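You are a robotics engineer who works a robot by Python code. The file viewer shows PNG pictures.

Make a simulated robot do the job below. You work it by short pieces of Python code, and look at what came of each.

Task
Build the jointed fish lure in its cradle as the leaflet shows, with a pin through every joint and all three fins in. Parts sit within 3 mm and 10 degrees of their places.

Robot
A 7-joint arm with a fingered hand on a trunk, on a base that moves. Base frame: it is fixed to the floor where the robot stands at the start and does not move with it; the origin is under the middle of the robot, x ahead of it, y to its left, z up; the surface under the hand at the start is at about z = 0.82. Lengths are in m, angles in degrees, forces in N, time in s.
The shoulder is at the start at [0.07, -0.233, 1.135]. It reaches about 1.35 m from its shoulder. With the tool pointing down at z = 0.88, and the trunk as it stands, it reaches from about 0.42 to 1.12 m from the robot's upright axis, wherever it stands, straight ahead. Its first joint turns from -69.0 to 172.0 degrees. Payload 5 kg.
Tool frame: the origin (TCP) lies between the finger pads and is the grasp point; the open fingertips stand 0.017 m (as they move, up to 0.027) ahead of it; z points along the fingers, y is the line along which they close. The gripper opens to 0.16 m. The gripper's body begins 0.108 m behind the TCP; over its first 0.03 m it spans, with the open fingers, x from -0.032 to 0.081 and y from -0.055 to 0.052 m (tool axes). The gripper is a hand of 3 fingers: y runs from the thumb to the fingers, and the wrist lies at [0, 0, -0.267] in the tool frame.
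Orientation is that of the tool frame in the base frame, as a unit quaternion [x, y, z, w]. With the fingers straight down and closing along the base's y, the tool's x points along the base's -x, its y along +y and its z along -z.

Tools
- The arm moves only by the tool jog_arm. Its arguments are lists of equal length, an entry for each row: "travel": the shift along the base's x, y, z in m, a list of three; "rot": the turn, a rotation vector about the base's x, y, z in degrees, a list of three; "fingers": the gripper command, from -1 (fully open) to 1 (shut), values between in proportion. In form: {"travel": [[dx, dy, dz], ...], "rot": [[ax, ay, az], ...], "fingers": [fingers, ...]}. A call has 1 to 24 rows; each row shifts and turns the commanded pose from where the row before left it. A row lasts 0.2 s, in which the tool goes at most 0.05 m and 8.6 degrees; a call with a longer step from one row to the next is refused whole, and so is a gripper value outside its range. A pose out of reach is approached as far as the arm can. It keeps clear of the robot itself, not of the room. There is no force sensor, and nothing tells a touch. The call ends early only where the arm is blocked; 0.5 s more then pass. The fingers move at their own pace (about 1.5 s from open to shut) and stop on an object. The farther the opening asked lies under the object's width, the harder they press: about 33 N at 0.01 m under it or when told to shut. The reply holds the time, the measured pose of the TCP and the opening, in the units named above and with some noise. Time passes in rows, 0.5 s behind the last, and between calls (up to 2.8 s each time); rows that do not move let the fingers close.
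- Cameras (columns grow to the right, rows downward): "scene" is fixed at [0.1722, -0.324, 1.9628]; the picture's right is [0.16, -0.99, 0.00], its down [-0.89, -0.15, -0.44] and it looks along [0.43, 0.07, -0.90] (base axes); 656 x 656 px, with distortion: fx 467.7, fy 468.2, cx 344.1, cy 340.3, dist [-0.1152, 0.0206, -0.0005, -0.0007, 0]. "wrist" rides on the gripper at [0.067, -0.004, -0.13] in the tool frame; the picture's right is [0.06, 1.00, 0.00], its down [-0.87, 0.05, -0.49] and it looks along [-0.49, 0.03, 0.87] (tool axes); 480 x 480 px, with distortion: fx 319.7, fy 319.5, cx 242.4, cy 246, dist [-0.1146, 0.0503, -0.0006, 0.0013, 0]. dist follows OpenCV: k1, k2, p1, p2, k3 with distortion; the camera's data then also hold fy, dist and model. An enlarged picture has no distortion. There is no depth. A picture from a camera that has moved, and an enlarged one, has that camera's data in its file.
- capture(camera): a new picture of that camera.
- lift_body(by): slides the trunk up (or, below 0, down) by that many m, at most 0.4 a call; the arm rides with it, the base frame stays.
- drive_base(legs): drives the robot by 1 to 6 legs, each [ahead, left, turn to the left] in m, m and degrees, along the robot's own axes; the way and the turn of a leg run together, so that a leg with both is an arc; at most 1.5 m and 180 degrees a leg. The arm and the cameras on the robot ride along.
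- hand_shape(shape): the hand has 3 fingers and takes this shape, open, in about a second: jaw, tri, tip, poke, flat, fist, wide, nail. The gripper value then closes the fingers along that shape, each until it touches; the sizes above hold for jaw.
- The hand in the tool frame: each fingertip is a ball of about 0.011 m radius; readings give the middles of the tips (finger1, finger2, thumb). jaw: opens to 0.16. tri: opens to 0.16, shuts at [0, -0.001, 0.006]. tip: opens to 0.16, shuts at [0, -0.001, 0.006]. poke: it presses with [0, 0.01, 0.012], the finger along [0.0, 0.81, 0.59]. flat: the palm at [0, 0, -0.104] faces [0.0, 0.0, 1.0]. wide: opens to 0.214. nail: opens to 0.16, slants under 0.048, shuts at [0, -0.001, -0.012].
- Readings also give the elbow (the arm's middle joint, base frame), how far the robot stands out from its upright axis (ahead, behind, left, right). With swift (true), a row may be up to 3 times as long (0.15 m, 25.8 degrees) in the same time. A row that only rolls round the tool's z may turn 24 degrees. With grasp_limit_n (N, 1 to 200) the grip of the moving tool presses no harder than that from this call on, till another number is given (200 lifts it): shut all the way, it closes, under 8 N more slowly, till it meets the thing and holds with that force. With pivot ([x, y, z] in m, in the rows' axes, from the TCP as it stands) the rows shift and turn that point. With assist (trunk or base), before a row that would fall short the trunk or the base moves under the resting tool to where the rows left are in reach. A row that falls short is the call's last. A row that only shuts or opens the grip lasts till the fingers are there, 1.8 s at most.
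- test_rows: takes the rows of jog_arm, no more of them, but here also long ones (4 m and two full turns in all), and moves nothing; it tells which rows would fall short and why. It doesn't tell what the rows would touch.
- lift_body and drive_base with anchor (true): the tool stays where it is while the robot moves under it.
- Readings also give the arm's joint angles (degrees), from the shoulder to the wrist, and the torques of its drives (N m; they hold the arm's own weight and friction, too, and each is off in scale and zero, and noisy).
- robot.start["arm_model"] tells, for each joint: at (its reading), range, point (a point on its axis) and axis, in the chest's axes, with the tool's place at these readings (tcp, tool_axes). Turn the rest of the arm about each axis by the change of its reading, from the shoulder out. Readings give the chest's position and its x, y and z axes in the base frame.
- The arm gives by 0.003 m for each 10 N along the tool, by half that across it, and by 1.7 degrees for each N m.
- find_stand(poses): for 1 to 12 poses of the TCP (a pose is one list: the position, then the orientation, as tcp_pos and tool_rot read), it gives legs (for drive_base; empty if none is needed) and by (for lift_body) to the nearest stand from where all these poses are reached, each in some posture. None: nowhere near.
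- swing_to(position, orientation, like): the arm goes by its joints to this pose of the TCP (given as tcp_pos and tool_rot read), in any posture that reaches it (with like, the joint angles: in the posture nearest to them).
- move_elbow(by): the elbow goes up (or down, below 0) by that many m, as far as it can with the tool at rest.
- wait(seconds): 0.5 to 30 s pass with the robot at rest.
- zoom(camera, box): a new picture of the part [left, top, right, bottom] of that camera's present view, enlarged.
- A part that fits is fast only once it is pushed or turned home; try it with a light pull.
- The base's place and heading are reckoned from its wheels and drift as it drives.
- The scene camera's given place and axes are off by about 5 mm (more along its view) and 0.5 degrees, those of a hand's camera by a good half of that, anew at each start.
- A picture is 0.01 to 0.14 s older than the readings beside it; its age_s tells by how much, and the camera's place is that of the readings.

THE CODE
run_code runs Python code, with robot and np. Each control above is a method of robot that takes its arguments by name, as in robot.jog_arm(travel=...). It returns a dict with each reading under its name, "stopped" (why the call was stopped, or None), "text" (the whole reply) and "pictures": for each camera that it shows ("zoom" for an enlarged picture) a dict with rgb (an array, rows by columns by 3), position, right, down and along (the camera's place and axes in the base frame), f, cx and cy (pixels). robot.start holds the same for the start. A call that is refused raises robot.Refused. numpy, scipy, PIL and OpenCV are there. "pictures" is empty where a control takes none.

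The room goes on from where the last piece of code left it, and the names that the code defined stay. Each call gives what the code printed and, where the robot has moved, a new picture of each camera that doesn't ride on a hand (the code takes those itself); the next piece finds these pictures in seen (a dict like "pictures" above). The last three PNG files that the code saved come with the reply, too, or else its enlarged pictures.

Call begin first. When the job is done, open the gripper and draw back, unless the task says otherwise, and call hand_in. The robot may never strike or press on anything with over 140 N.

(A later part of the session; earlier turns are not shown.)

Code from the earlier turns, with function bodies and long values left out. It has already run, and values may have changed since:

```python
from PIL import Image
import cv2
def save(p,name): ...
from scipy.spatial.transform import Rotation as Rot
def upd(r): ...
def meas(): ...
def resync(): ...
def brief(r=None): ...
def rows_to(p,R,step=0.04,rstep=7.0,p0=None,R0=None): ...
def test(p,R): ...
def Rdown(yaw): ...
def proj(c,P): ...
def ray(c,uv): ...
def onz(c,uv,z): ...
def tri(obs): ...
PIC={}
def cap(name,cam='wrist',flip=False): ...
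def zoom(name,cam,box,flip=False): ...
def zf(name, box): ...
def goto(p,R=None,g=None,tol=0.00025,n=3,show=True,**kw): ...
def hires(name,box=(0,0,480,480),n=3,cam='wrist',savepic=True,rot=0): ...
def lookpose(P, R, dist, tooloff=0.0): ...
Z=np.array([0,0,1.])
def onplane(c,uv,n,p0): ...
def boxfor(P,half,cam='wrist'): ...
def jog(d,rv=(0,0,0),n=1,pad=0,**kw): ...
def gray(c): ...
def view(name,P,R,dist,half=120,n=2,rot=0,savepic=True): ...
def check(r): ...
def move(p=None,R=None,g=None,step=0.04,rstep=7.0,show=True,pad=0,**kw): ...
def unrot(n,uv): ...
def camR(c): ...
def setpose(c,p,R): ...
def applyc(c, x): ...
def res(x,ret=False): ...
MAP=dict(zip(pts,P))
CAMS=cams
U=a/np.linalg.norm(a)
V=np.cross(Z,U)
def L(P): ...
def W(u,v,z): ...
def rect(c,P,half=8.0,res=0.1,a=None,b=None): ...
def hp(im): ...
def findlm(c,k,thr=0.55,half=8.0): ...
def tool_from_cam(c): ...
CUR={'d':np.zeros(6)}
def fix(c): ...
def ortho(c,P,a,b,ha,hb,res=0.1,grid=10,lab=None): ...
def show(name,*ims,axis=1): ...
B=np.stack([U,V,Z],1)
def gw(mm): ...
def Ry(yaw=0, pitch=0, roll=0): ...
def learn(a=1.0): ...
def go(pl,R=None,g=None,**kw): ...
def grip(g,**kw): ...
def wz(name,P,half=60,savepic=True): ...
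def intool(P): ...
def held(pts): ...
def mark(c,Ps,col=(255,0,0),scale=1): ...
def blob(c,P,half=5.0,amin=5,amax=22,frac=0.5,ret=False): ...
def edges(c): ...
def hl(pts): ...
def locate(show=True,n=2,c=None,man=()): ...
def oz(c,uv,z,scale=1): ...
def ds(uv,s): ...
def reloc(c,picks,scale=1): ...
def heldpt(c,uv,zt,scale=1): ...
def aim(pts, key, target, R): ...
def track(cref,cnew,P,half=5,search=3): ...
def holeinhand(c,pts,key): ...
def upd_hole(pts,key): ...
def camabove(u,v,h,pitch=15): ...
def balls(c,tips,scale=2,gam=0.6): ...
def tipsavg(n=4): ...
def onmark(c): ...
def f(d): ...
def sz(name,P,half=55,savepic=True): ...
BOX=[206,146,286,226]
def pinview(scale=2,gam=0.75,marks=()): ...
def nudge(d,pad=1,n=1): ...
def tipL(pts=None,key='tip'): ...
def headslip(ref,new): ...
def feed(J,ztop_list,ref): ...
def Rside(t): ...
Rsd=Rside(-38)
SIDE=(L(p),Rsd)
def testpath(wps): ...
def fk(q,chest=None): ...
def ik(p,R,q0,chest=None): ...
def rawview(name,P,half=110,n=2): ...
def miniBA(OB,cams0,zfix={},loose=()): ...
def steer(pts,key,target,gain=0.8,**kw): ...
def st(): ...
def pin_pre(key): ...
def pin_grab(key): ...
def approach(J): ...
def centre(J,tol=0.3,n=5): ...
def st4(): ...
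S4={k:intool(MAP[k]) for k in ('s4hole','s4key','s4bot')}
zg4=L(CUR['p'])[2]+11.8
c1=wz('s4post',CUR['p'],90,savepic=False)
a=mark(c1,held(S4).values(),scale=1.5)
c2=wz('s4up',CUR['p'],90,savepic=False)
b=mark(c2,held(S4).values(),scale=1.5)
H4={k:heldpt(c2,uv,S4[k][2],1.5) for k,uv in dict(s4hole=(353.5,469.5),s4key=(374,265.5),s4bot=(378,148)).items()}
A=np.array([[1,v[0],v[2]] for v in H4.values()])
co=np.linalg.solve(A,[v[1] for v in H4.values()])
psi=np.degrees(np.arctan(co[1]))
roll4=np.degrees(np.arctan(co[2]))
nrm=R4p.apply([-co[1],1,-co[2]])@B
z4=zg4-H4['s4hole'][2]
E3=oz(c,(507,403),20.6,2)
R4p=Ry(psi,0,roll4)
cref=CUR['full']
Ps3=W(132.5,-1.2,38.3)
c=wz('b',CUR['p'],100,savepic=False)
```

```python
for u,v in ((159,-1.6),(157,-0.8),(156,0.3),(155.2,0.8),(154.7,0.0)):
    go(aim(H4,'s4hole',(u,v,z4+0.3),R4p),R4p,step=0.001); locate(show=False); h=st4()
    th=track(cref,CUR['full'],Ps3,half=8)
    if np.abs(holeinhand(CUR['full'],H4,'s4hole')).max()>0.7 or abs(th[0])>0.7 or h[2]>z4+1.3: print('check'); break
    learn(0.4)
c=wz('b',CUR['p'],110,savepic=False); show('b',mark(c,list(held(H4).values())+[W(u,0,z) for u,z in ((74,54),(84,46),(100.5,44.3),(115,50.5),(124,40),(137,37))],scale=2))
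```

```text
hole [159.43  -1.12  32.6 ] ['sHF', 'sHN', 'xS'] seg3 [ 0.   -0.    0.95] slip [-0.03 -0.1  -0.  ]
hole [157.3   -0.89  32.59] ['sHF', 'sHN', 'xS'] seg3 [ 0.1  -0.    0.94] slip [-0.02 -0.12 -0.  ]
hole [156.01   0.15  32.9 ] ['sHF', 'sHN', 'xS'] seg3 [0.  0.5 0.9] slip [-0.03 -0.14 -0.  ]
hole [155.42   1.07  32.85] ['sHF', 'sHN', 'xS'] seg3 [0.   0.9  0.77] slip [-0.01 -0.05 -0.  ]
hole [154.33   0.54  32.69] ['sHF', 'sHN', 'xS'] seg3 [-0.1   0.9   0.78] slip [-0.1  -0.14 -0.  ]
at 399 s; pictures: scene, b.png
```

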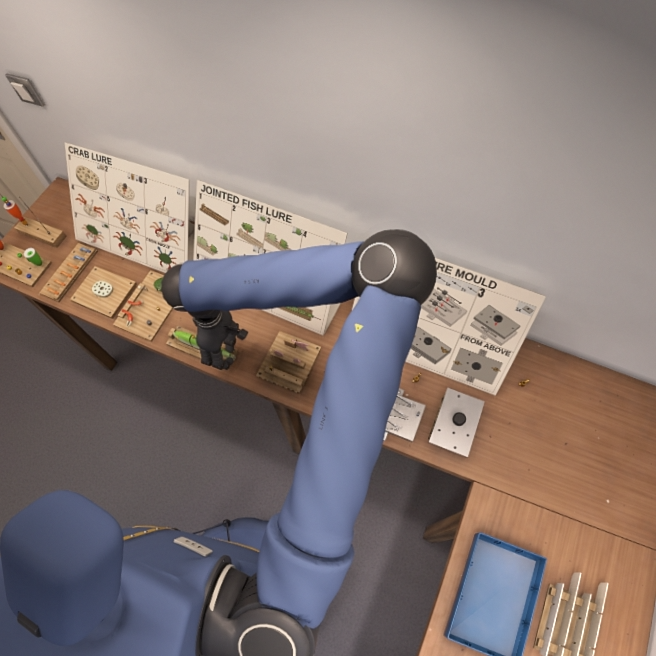

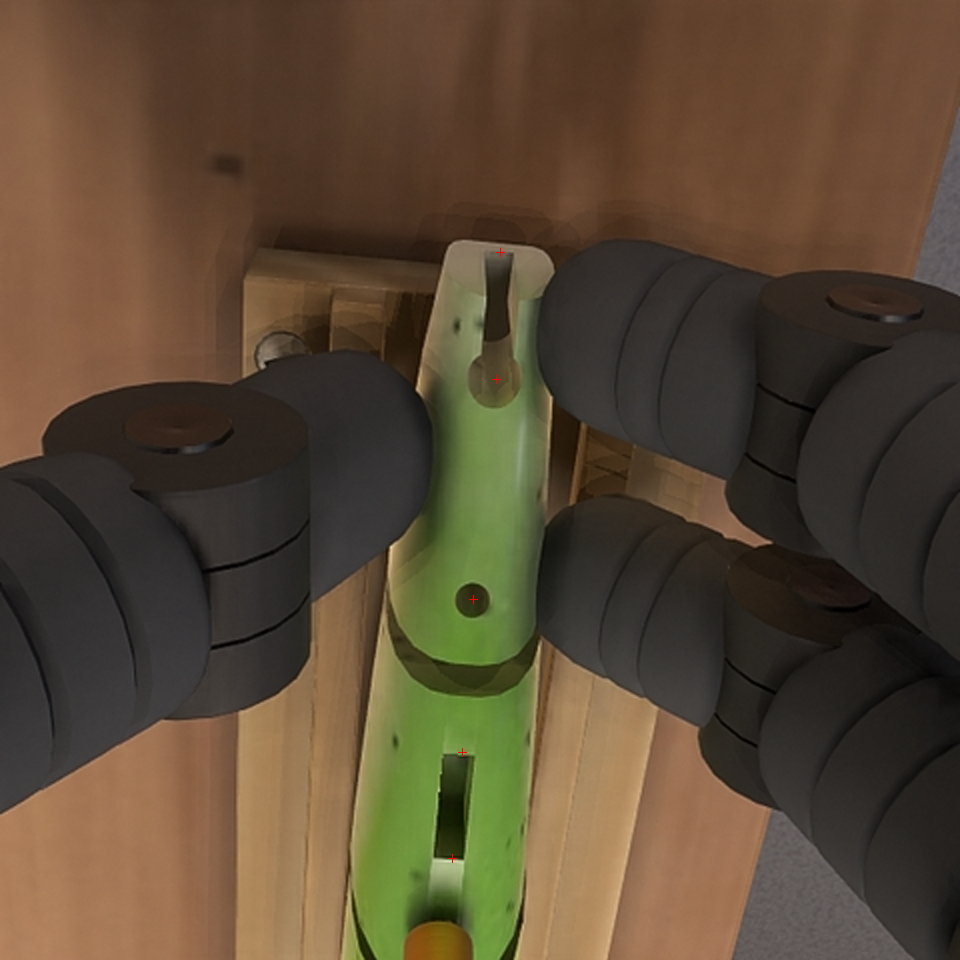

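```python
nudge([0.3,-0.2,-0.7]); locate(show=False); h=st4()
grip(gw(26)); locate(); print(L(blob(CUR['full'],W(154.5,0.4,31.95),ret=True)[0]))
nudge([0,0,20],n=3); nudge([0,0,50],n=3); locate(); learn()
pl,Rp=camabove(154.5,0.3,222,-15)
go(pl,Rp); locate(); learn(); go(pl,Rp); locate(); print('cam',L(CUR['full']['position']))
c=wz('b',W(154.5,0,32),40,savepic=False); o=blob(c,W(154.5,0.3,31.95),ret=True); print(o and L(o[0]))
im=ortho(c,W(154.5,0,31.95),U,V,15,15,0.04,grid=0); c2=wz('c',W(135,0,40),125,savepic=False)
show('b',np.clip((im/255.)**0.6*255,0,255).astype(np.uint8),mark(c2,[W(u,0,z) for u,z in ((74,54),(84,46),(100.5,44.3),(116,50.5),(138,37),(155.7,32),(178.7,25))],scale=1.5))
```

```text
hole [154.08   0.46  32.49] ['sHF', 'sHN', 'sTF', 'xS'] seg3 [-0.2   0.9   0.78] slip [-0.27 -0.17 -0.  ]
w 0.0249 [[15.4, 22.7, 6.2], [-15.6, 23.3, 5.5], [-0.3, -25.1, 5.4]]
loc [166.     0.31  26.87] read [164.3   0.4  25.1] cmd [164.5  -1.4  26.9] rot [-0.95  0.09  2.27] ['sHF', 'sHN', 'xS'] 17 res 0.9
[153.7965   0.477   31.95  ]
loc [165.25   0.56  96.85] read [164.5   0.   96.2] cmd [164.5  -1.4  96.9] rot [-0.83  0.14  2.28] ['sHF', 'sHN', 'sTF', 'sTN', 'bN', 'xS'] 17 res 0.8
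loc [125.33  -3.6   80.53] read [125.4  -3.8  79.5] cmd [123.8  -5.5  80.3] rot [ -0.27 -15.14   0.26] ['sHF', 'sHN', 'sTF', 'sTN', 'xS'] 17 res 0.7
loc [124.18  -3.58  79.71] read [123.6  -3.8  80.2] cmd [123.1  -5.3  79.9] rot [  0.12 -14.88   0.26] ['sHF', 'sHN', 'sTF', 'sTN', 'xS'] 17 res 0.6
cam [154.3701   0.1132 221.4947]
[154.0746   0.4793  31.95  ]
at 405 s; pictures: scene, b.png
```

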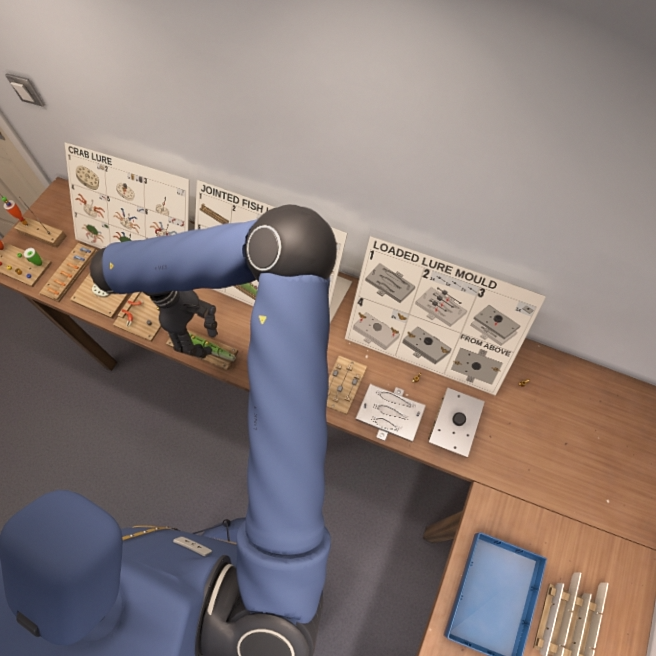

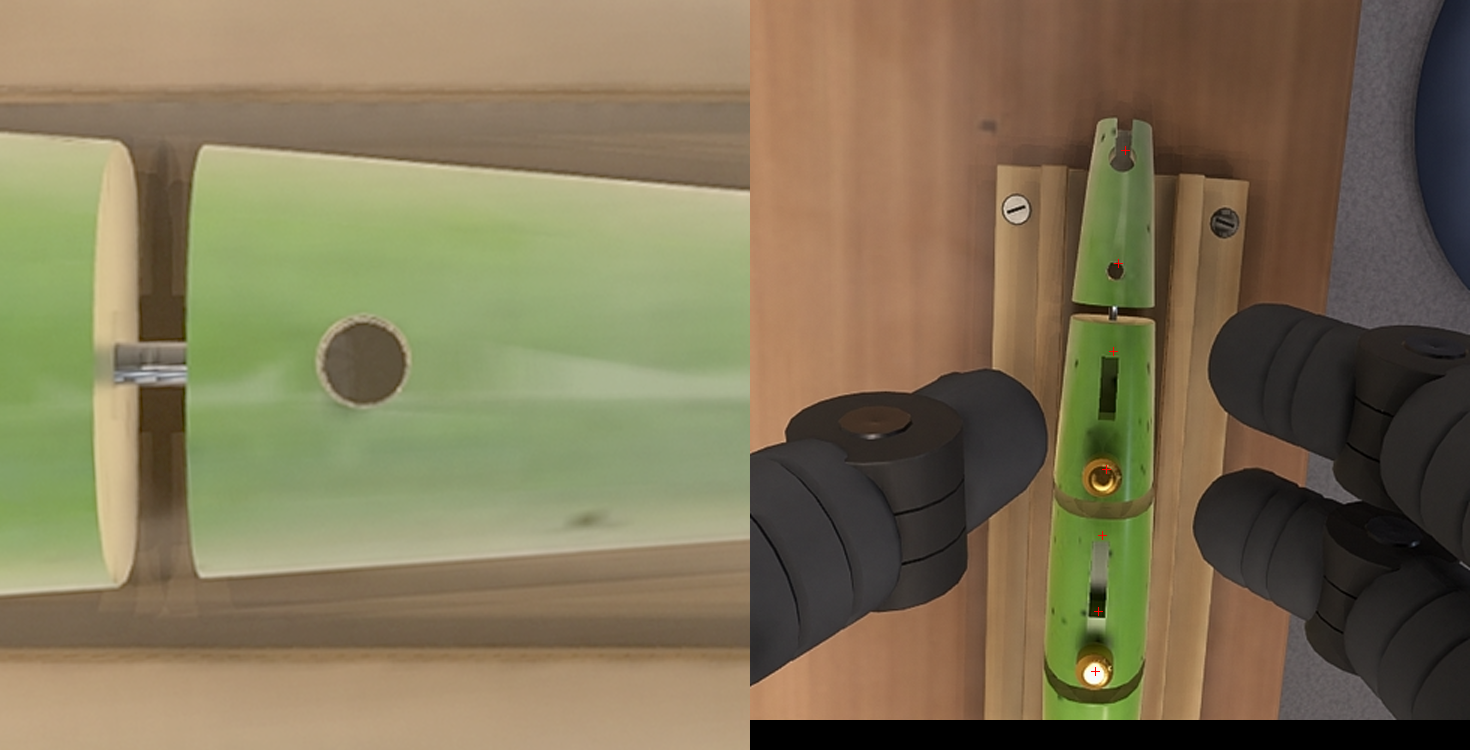

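```python
J3=np.array([154.07,0.48,31.95])
go((150,0,110),Ry(0)); grip(gw(14))
BL={'hL','hM'}
tgt,c=pin_pre('pS'); show('b',mark(c,[MAP[k] for k in ('pS','hS','hL')],scale=1.5))
```

```text
w 0.0136 [[15.0, 18.1, 6.2], [-14.8, 18.3, 6.6], [0.8, -18.3, 4.8]]
loc [283.25   5.81  80.86] read [282.9   5.5  80.5] cmd [282.5   5.   81.5] rot [ 0.43 -0.07  0.06] ['sHN', 'sTF', 'sTN', 'bN', 'bF', 'xS', 'hM', 'hL'] 24 res 3.9
loc [284.78   7.71  51.19] read [283.    8.6  50.9] cmd [283.3   6.1  51.4] rot [ 0.22 -0.18  0.04] ['sHN', 'sTF', 'sTN', 'bN', 'bF', 'hL'] 24 res 2.5
at 410 s; pictures: scene, b.png
```

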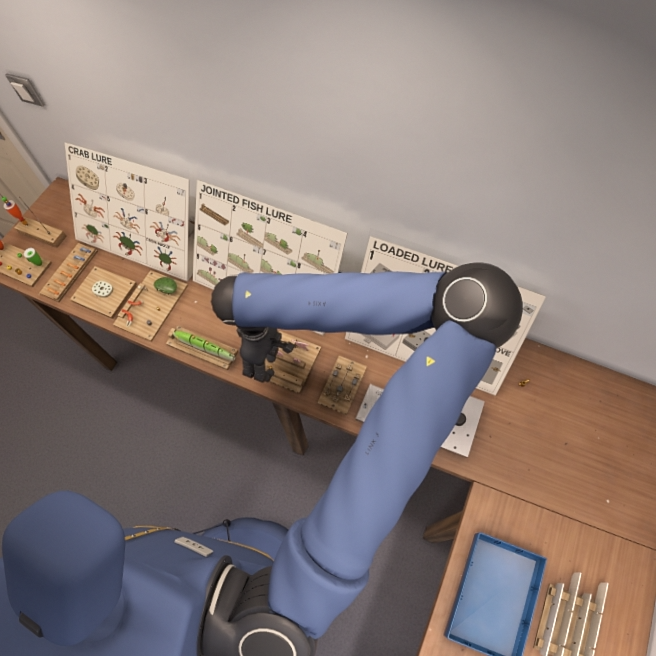

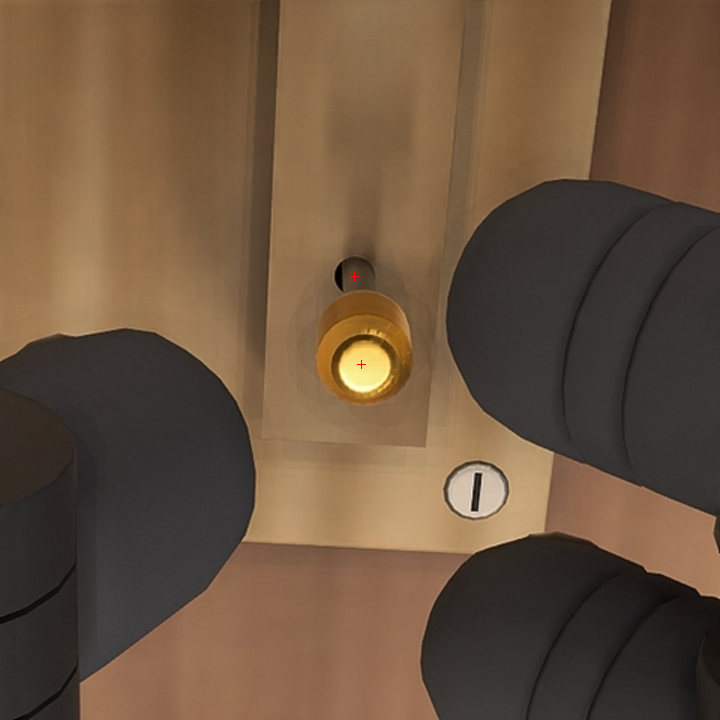

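```python
t=oz(c,(364.5,367.5),36.08,1.5); print(t); MAP['pS']=W(*t); BL={'hL'}
c,ztp=pin_grab('pS'); a=balls(c,[],1.2,0.75)
jog([0,0,0.006],n=3,pad=1); jog([0,0,0.024],n=6,pad=1); locate()
c=fix(robot.zoom(camera='wrist',box=BOX)['pictures']['zoom']); b=balls(c,[],1.2,0.75); print(ztp); show('a',a,b)
```

```text
[291.28   6.86  36.08]
loc [283.66   6.78  39.94] read [283.7   7.3  39.9] cmd [282.2   5.   41. ] rot [-0.19  0.31  0.02] ['sTF', 'sTN', 'bN', 'hL'] 24 res 2.4
loc [283.71   6.18  37.01] read [283.4   5.6  36.8] cmd [282.2   4.8  37.6] rot [-0.06  0.28  0.03] ['sTF', 'sTN', 'bN', 'bF', 'hL'] 23 res 2.3
top in tool [ 7.5706 -0.6766  0.8893]
w 0.0001 [[14.8, 10.8, 7.6], [-15.3, 7.6, 4.9], [-0.3, -10.2, 5.1]]
loc [283.69   6.57  36.88] read [283.3   6.   36.6] cmd [282.2   4.8  37.6] rot [-0.05  0.3   0.05] ['sTF', 'sTN', 'bN', 'bF', 'hL'] 23 res 2.7
loc [283.8    7.19  66.84] read [283.8   7.8  66. ] cmd [282.2   4.8  67.6] rot [-0.36 -0.22  0.05] ['sHN', 'sTF', 'sTN', 'bF', 'hL'] 24 res 2.3
0.7549334122780111
at 417 s; pictures: scene, a.png
```

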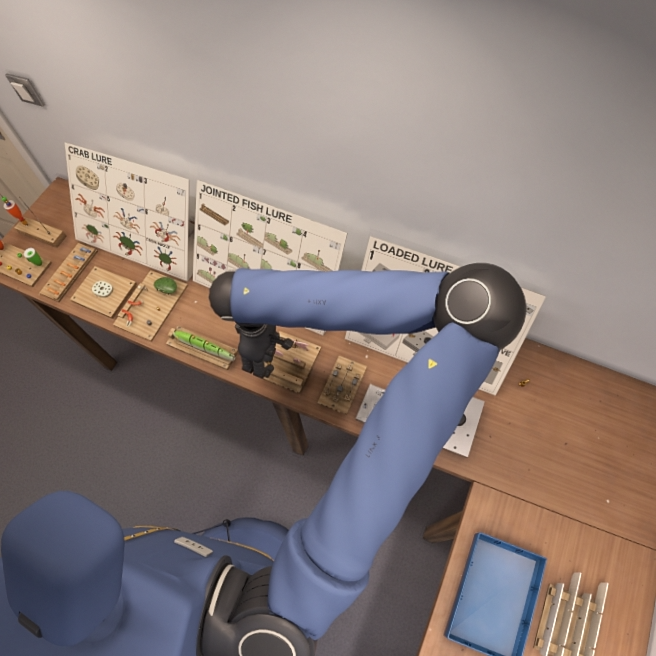

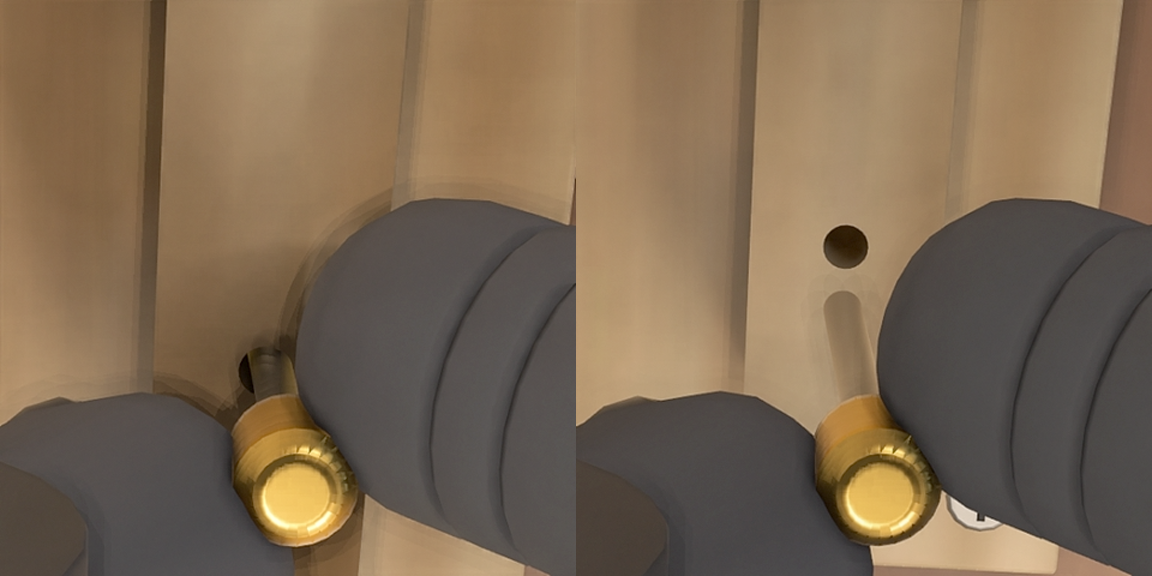

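```python
BL=set()
learn(); go((283,7,98),Ry(0),step=0.01); go((148,-1,92),Ry(15),step=0.025); r=upd(robot.wait(seconds=2)); locate(); learn()
c=fix(robot.zoom(camera='wrist',box=BOX)['pictures']['zoom']); PIC['pv']=c
cs=sz('s',CUR['p']-Z*0.035,16,savepic=False); show('b',balls(c,[],2,0.75),cs['rgb']); o=blob(c,W(*J3),ret=True); print(o and L(o[0]))
```

```text
loc [148.94  -1.51  92.24] read [147.2  -3.1  92.8] cmd [146.4  -3.4  92.8] rot [-0.23  0.26 14.87] ['sHF', 'sHN', 'sTF', 'sTN', 'xS'] 14 res 0.6
[153.9433   0.4543  31.95  ]
at 422 s; pictures: scene, b.png
```

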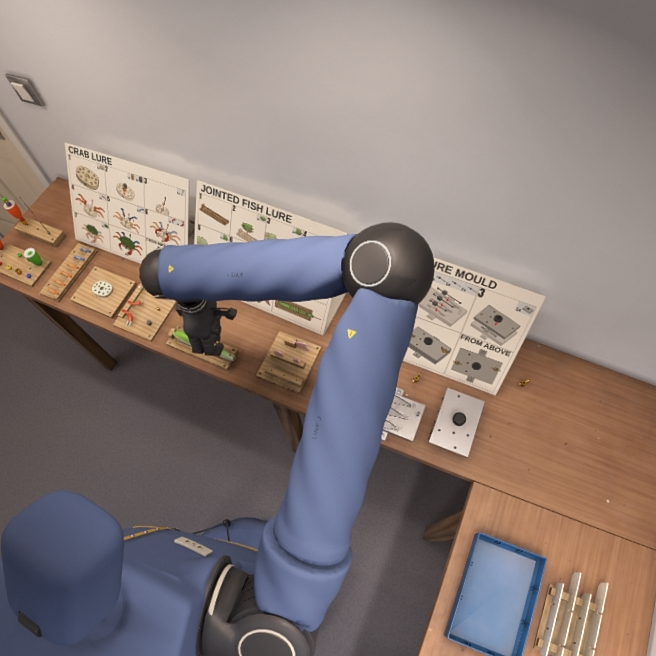

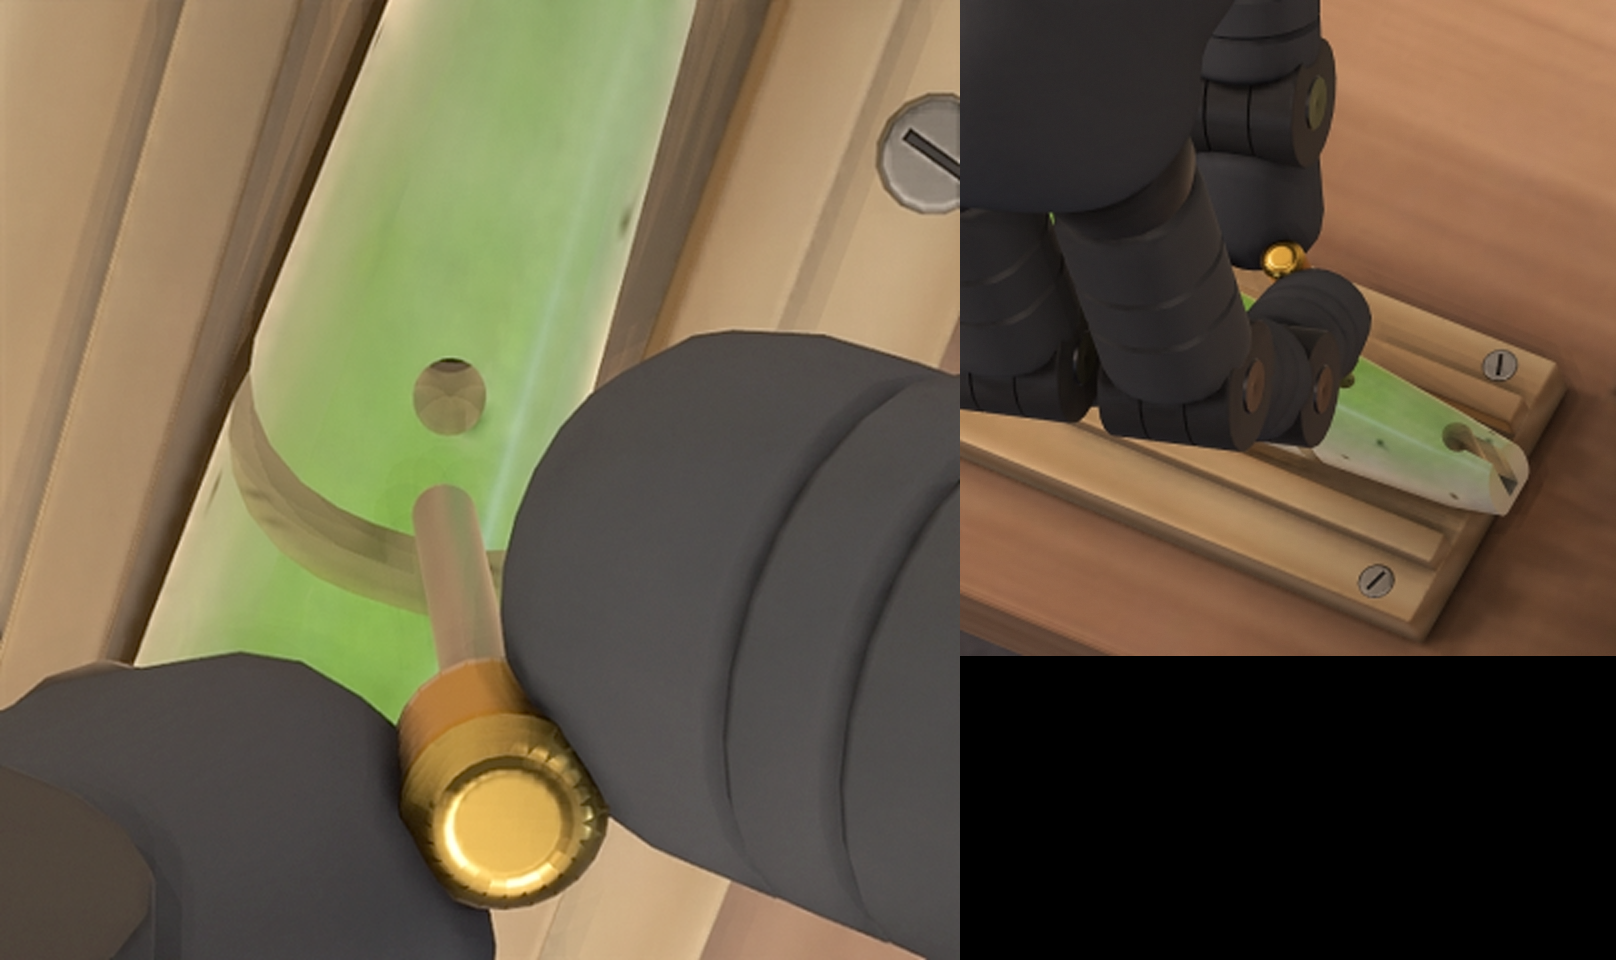

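```python
c=PIC['pv']; PN={'top':heldpt(c,(503,823),0.8,2),'tip':heldpt(c,(444,515),0.8+37.1,2)}; print(PN)
ax=PN['tip']-PN['top']; ax/=np.linalg.norm(ax); aw=Ry(15).apply(ax); rv=np.cross(aw,-Z); Rq=Rot.from_rotvec(rv/np.linalg.norm(rv)*np.arcsin(np.linalg.norm(rv)))*Ry(15); print(np.degrees(np.linalg.norm(rv)),Rq.apply(ax))
J3=np.array([154.0,0.46,31.95])
def approach(J,Rq):
    go(aim(PN,'tip',J+[0,0,14],Rq),Rq,step=0.004,rstep=2); locate(); learn(0.8); hl(PN)
    go(aim(PN,'tip',J+[0,0,7],Rq),Rq,step=0.004); locate(); learn(0.6); hl(PN)
    nudge((J+[0,0,3.5]-tipL())*[0.7,0.7,1],n=3); locate(); hl(PN)
    nudge((J+[0,0,1.5]-tipL())*[0.6,0.6,1],n=2); locate(); hl(PN)
    return pinview(marks=[W(*J)])
show('b',approach(J3,Rq))
```

```text
{'top': array([8.1549, 1.2353, 0.8   ]), 'tip': array([ 7.0548, -1.0835, 37.9   ])}
3.9541736868643493 [-0. -0. -1.]
loc [145.64  -0.52  83.24] read [144.4   0.2  82.9] cmd [143.2  -2.3  84.2] rot [-2.72 -1.88 14.88] ['sHF', 'sHN', 'sTF', 'sTN', 'xS'] 14 res 0.8
{'top': array([153.87,   0.35,  82.72]), 'tip': array([153.64,   0.72,  45.53])}
loc [145.4    0.03  76.61] read [144.9   0.   76.3] cmd [143.3  -2.2  77.5] rot [-3.18 -2.49 14.88] ['sHF', 'sHN', 'sTF', 'sTN', 'xS'] 13 res 0.7
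{'top': array([153.63,   0.91,  76.18]), 'tip': array([153.83,   1.03,  38.99])}
loc [145.65  -0.57  73.85] read [145.2  -1.   73.3] cmd [143.4  -2.6  73.9] rot [-3.66 -2.56 14.89] ['sHF', 'sHN', 'sTF', 'sTN', 'xS'] 14 res 0.9
{'top': array([153.88,   0.3 ,  73.43]), 'tip': array([154.17,   0.12,  36.24])}
loc [145.26   0.17  69.85] read [144.4  -0.6  68.9] cmd [143.3  -2.4  71.1] rot [-3.75 -2.51 14.89] ['sHF', 'sHN', 'sTF', 'sTN', 'xS'] 15 res 0.6
{'top': array([153.49,   1.04,  69.43]), 'tip': array([153.75,   0.8 ,  32.24])}
at 425 s; pictures: scene, b.png
```

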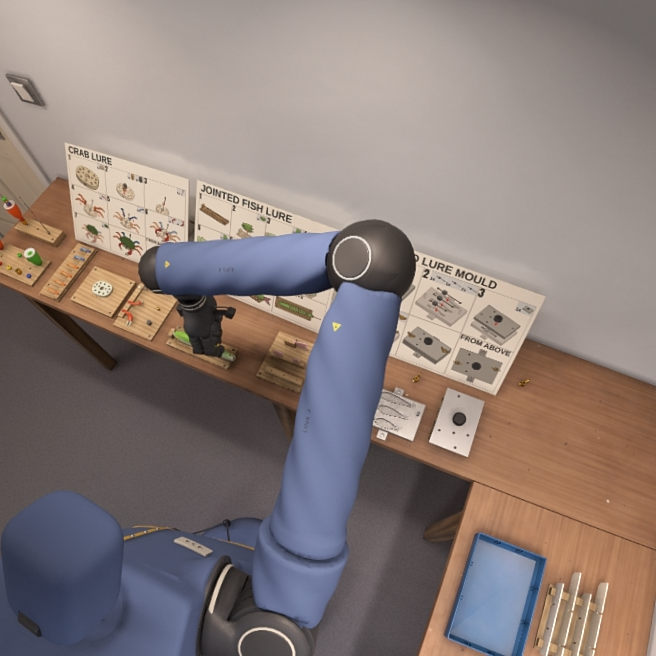

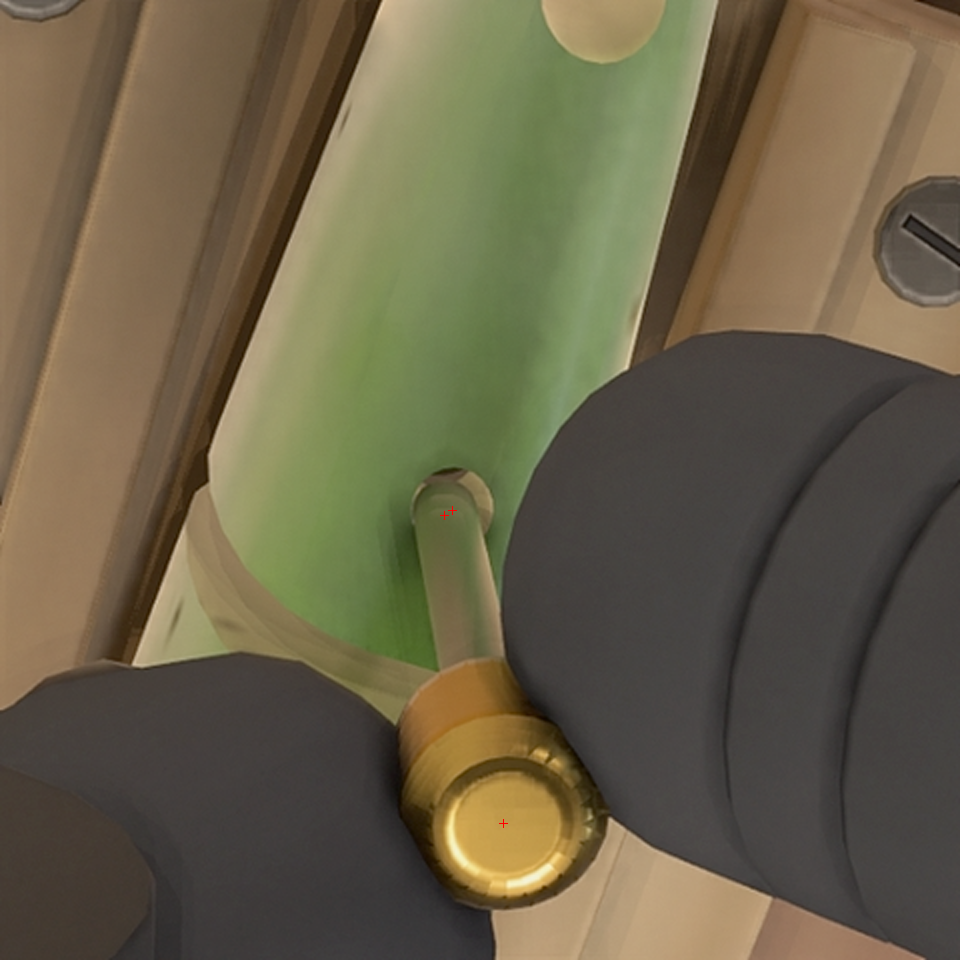

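```python
ref=PIC['pv']
im=feed(J3,[67,63,59,55,52],ref)
print(tipL(PN,'top'))
if tipL(PN,'top')[2]<53.2:
    grip(gw(22)); locate(); im2=pinview(1.5,marks=[W(J3[0],J3[1],40.8)]); cs=sz('s',W(154,0,35),25,savepic=False)
    show('b',im2,mark(cs,[W(J3[0],J3[1],40.8)]))
else: show('b',im)
```

```text
top [153.97   0.3   67.7 ] slip [0. 0. 1.]
top [154.24  -0.08  63.18] slip [0. 0. 1.]
top [154.18   0.47  59.04] slip [0.   0.   0.99]
top [154.45  -0.11  54.73] slip [0.   0.   0.98]
top [153.64   1.04  52.2 ] slip [0.   0.   0.96]
[153.6405   1.0441  52.2002]
w 0.0211 [[14.9, 22.4, 7.2], [-14.7, 20.7, 6.1], [0.2, -23.7, 5.1]]
loc [145.35   0.04  52.83] read [144.6  -0.2  51.9] cmd [143.1  -1.9  53.1] rot [-3.69 -2.55 14.89] ['sHF', 'sHN', 'sTF', 'sTN', 'xS'] 17 res 1.3
at 431 s; pictures: scene, b.png
```

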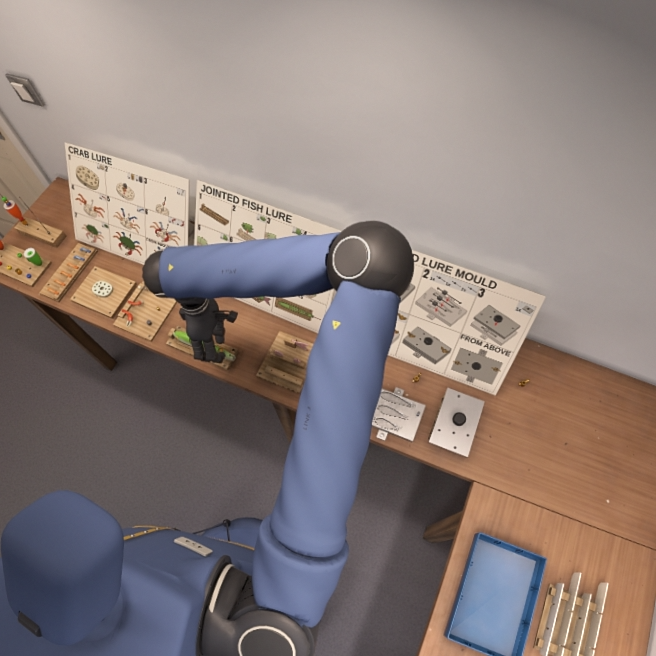

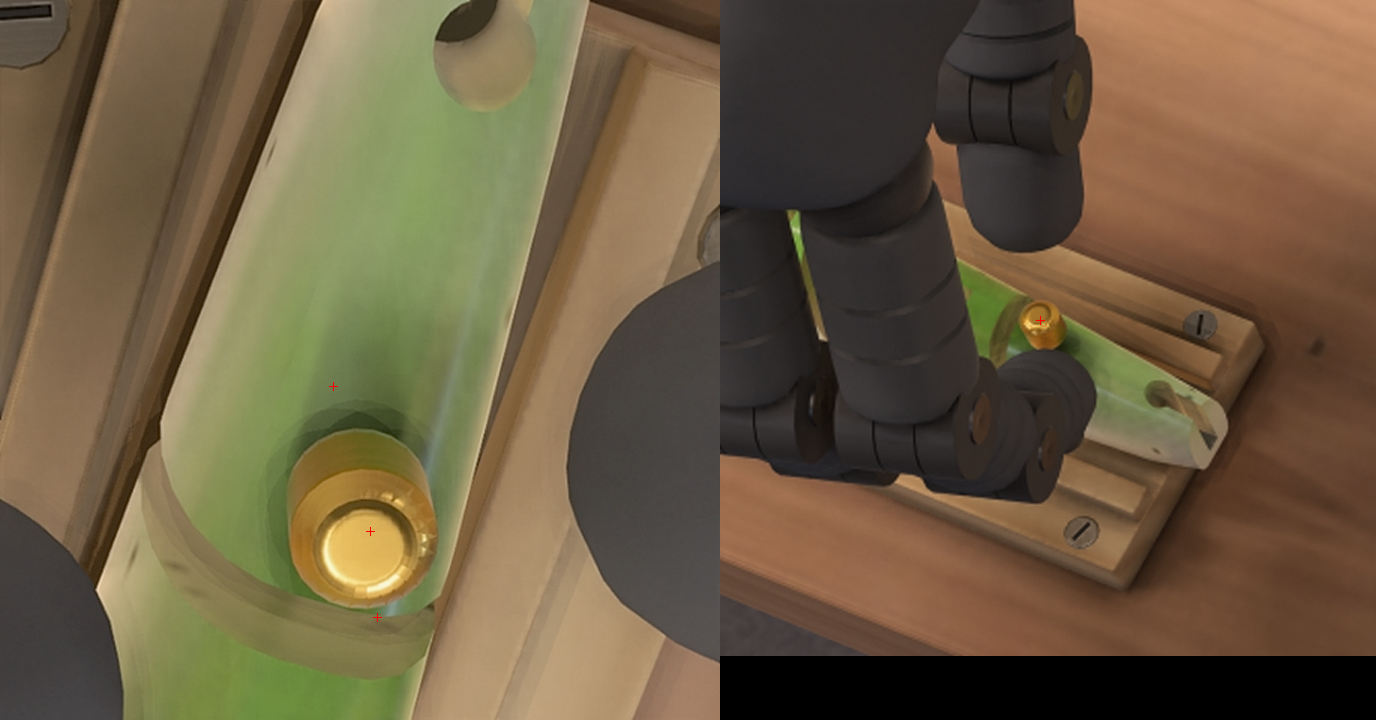

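```python
nudge([0,0,45],n=4); grip(gw(130))
go((130,-10,125),Ry(-90))
go(np.array(SIDE[0])+[25,0,5],Rsd); locate(); c=hires('side2',boxfor(W(115,0,30),125),2,savepic=False); c=fix(c); PIC['side2']=c
show('b',ortho(c,W(105,0.3,28),U,Z,95,38,0.12,grid=10),ortho(c,W(115,0.3,45),U,Z,57,15,0.072,grid=2),axis=0)
```

```text
w 0.1293 [[15.0, 74.6, 6.6], [-15.7, 75.8, 6.4], [-0.2, -77.8, 5.1]]
loc [117.05 -84.47  75.34] read [117.  -85.4  75.3] cmd [115.3 -87.1  75. ] rot [ 29.55  29.4  -86.27] ['sTN'] 0 res 0.1
at 441 s; pictures: scene, b.png
```

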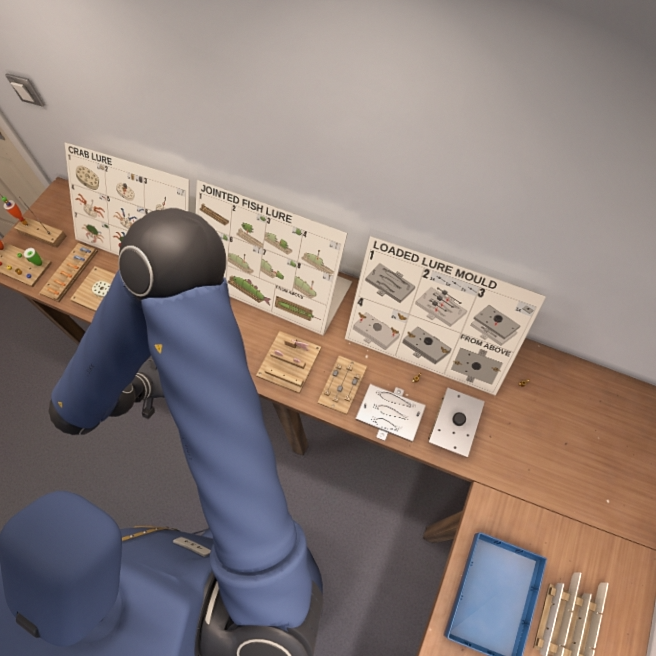

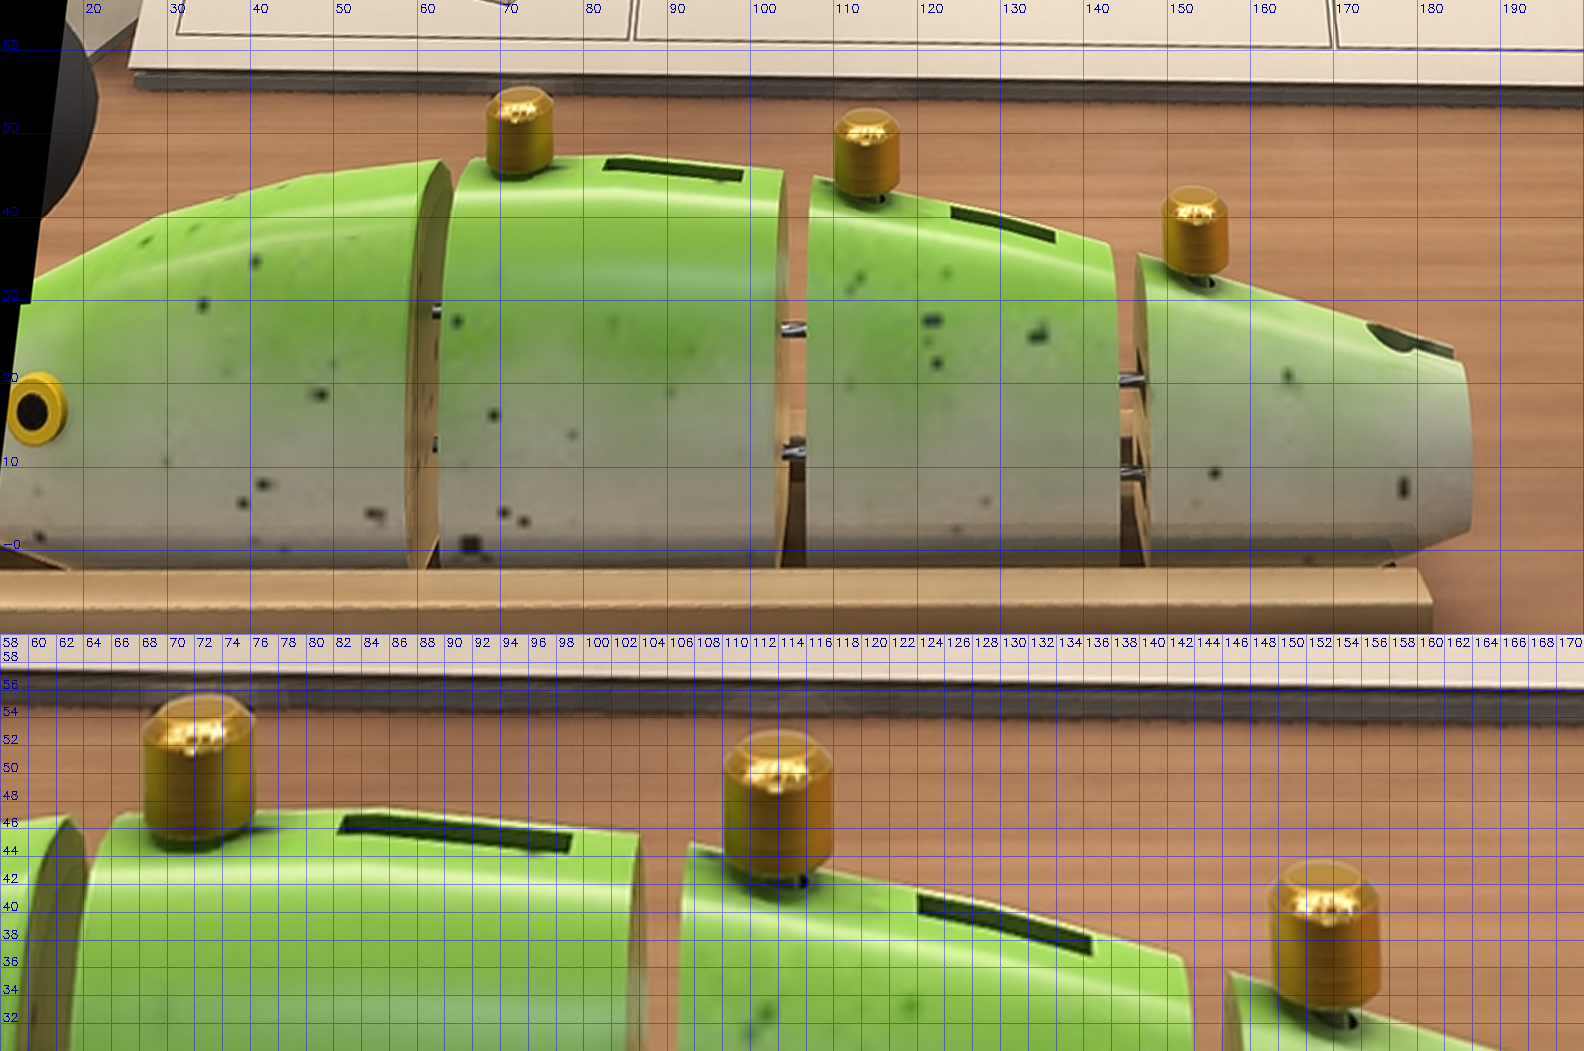

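```python
go(np.array(SIDE[0])+[170,60,25],Rsd); locate()
cl=wz('leaf',W(270,205,45),75,savepic=False)
cf=fix(hires('fins',boxfor(W(325,75,15),90),2,savepic=False)); PIC['fins']=cf
show('a',cv2.resize(cl['rgb'][::-1,::-1],None,fx=2,fy=2,interpolation=cv2.INTER_CUBIC)); Image.fromarray(cf['rgb'][::-1,::-1]).save('b.png')
```

```text
loc [260.99 -25.08  93.  ] read [261.3 -25.1  94. ] cmd [260.3 -27.1  95. ] rot [ 29.63  29.36 -86.2 ] ['bN'] 0 res 0.1
at 442 s; pictures: scene, a.png, b.png
```

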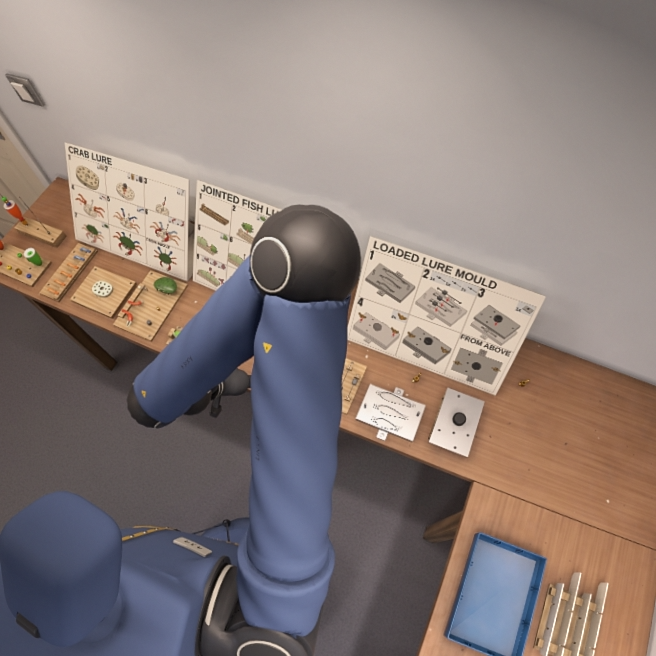

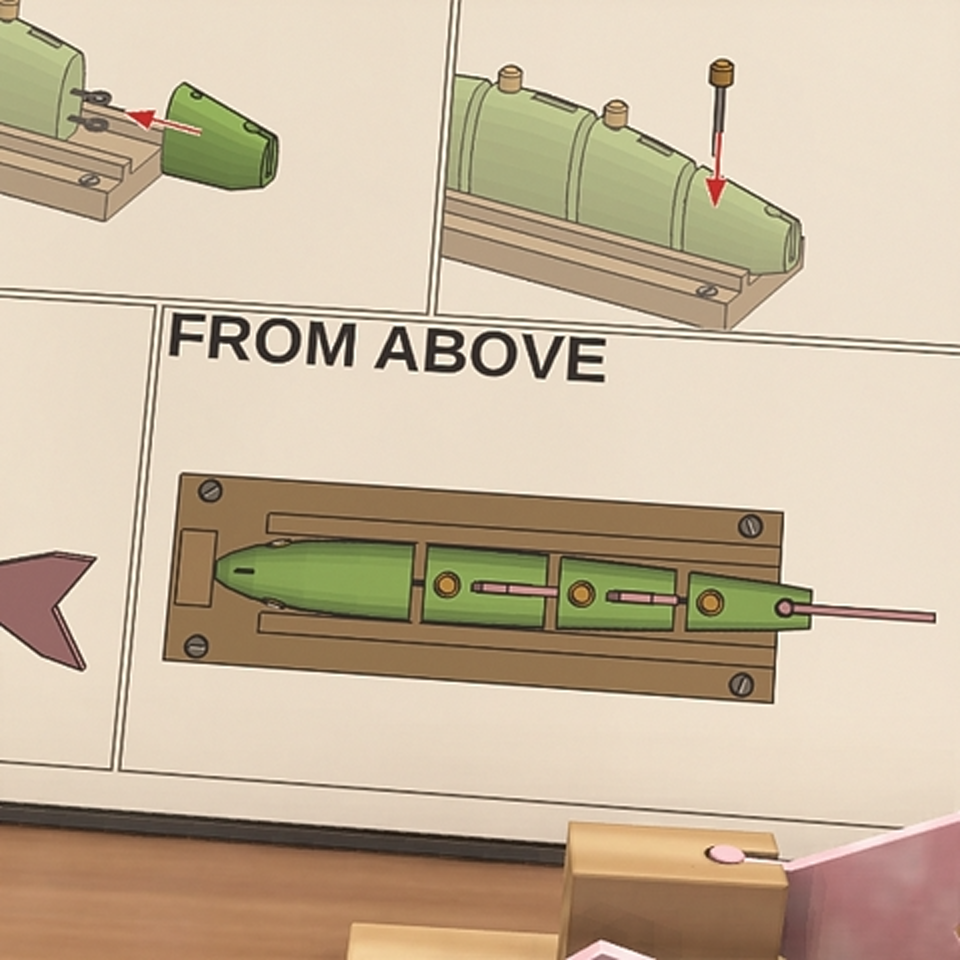

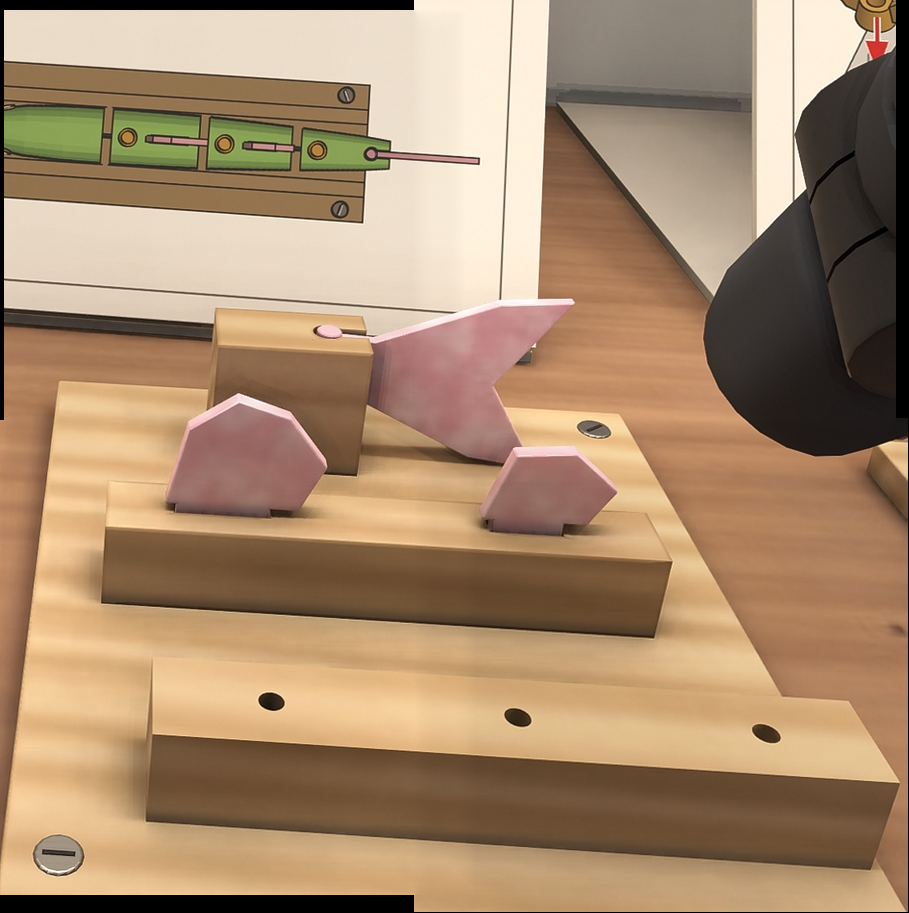

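```python
Hh=cv2.getPerspectiveTransform(np.float32([(210,491),(196,646.5),(750.5,525.5),(741.5,684)]),np.float32([(-3,25),(-3,-25),(167,25),(167,-25)]))
for n_,uv in dict(nose=(214,569),block=(212,569),p1=(447,584.5),p2=(581,593.5),p3=(710,602.5),bead=(785,607.5),f1a=(472,586),f1b=(557,592),f2a=(607,595),f2b=(677,600),tip=(936,618),headrear=(412,582)).items():
    print(n_,cv2.perspectiveTransform(np.float32([[uv]]),Hh).ravel().round(1))
cf=PIC['fins']; Hf,Wf=cf['rgb'].shape[:2]
cf=reloc(cf,{k:(Wf-1-uv[0],Hf-1-uv[1]) for k,uv in dict(hS=(271,701),hL=(517,717),hM=(766,733),bF=(594,429),tfBead=(328,331)).items()}); PIC['fins']=cf
b1=CAMS['B1']
print('big',oz(b1,(432.5,622),26),oz(b1,(433,545),18),'small',oz(b1,(434,371),22),oz(b1,(434,413),22),oz(b1,(435,323),17))
show('a',ortho(cf,W(315,53.3,18),U,Z,45,17,0.06,grid=2),ortho(cf,W(330,99.5,17),U,Z,45,25,0.06,grid=2),axis=0)
show('b',ortho(b1,W(315,55,22),U,V,45,10,0.06,grid=2),ortho(b1,W(330,101,25),U,V,45,10,0.06,grid=2),axis=0)
```

```text
nose [0.5 0. ]
block [-0.1 -0. ]
p1 [74.1  0. ]
p2 [115.9  -0. ]
p3 [155.9  -0.2]
bead [179.   -0.2]
f1a [81.9  0.1]
f1b [108.5  -0.1]
f2a [124.   0.]
f2b [145.7  -0.1]
tip [225.2  -0.3]
headrear [63.1  0.1]
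loc [261.22 -25.65  93.65] read [261.3 -25.1  94. ] cmd [260.3 -27.1  95. ] rot [ 29.53  29.41 -86.29] ['bN', 'hS', 'hL', 'hM', 'bF', 'tfBead'] 0 res 1.5
big [282.26  54.79  26.  ] [297.44  54.95  18.  ] small [340.93  54.86  22.  ] [331.6   54.81  22.  ] [349.27  54.83  17.  ]
at 442 s; pictures: a.png, b.png
```

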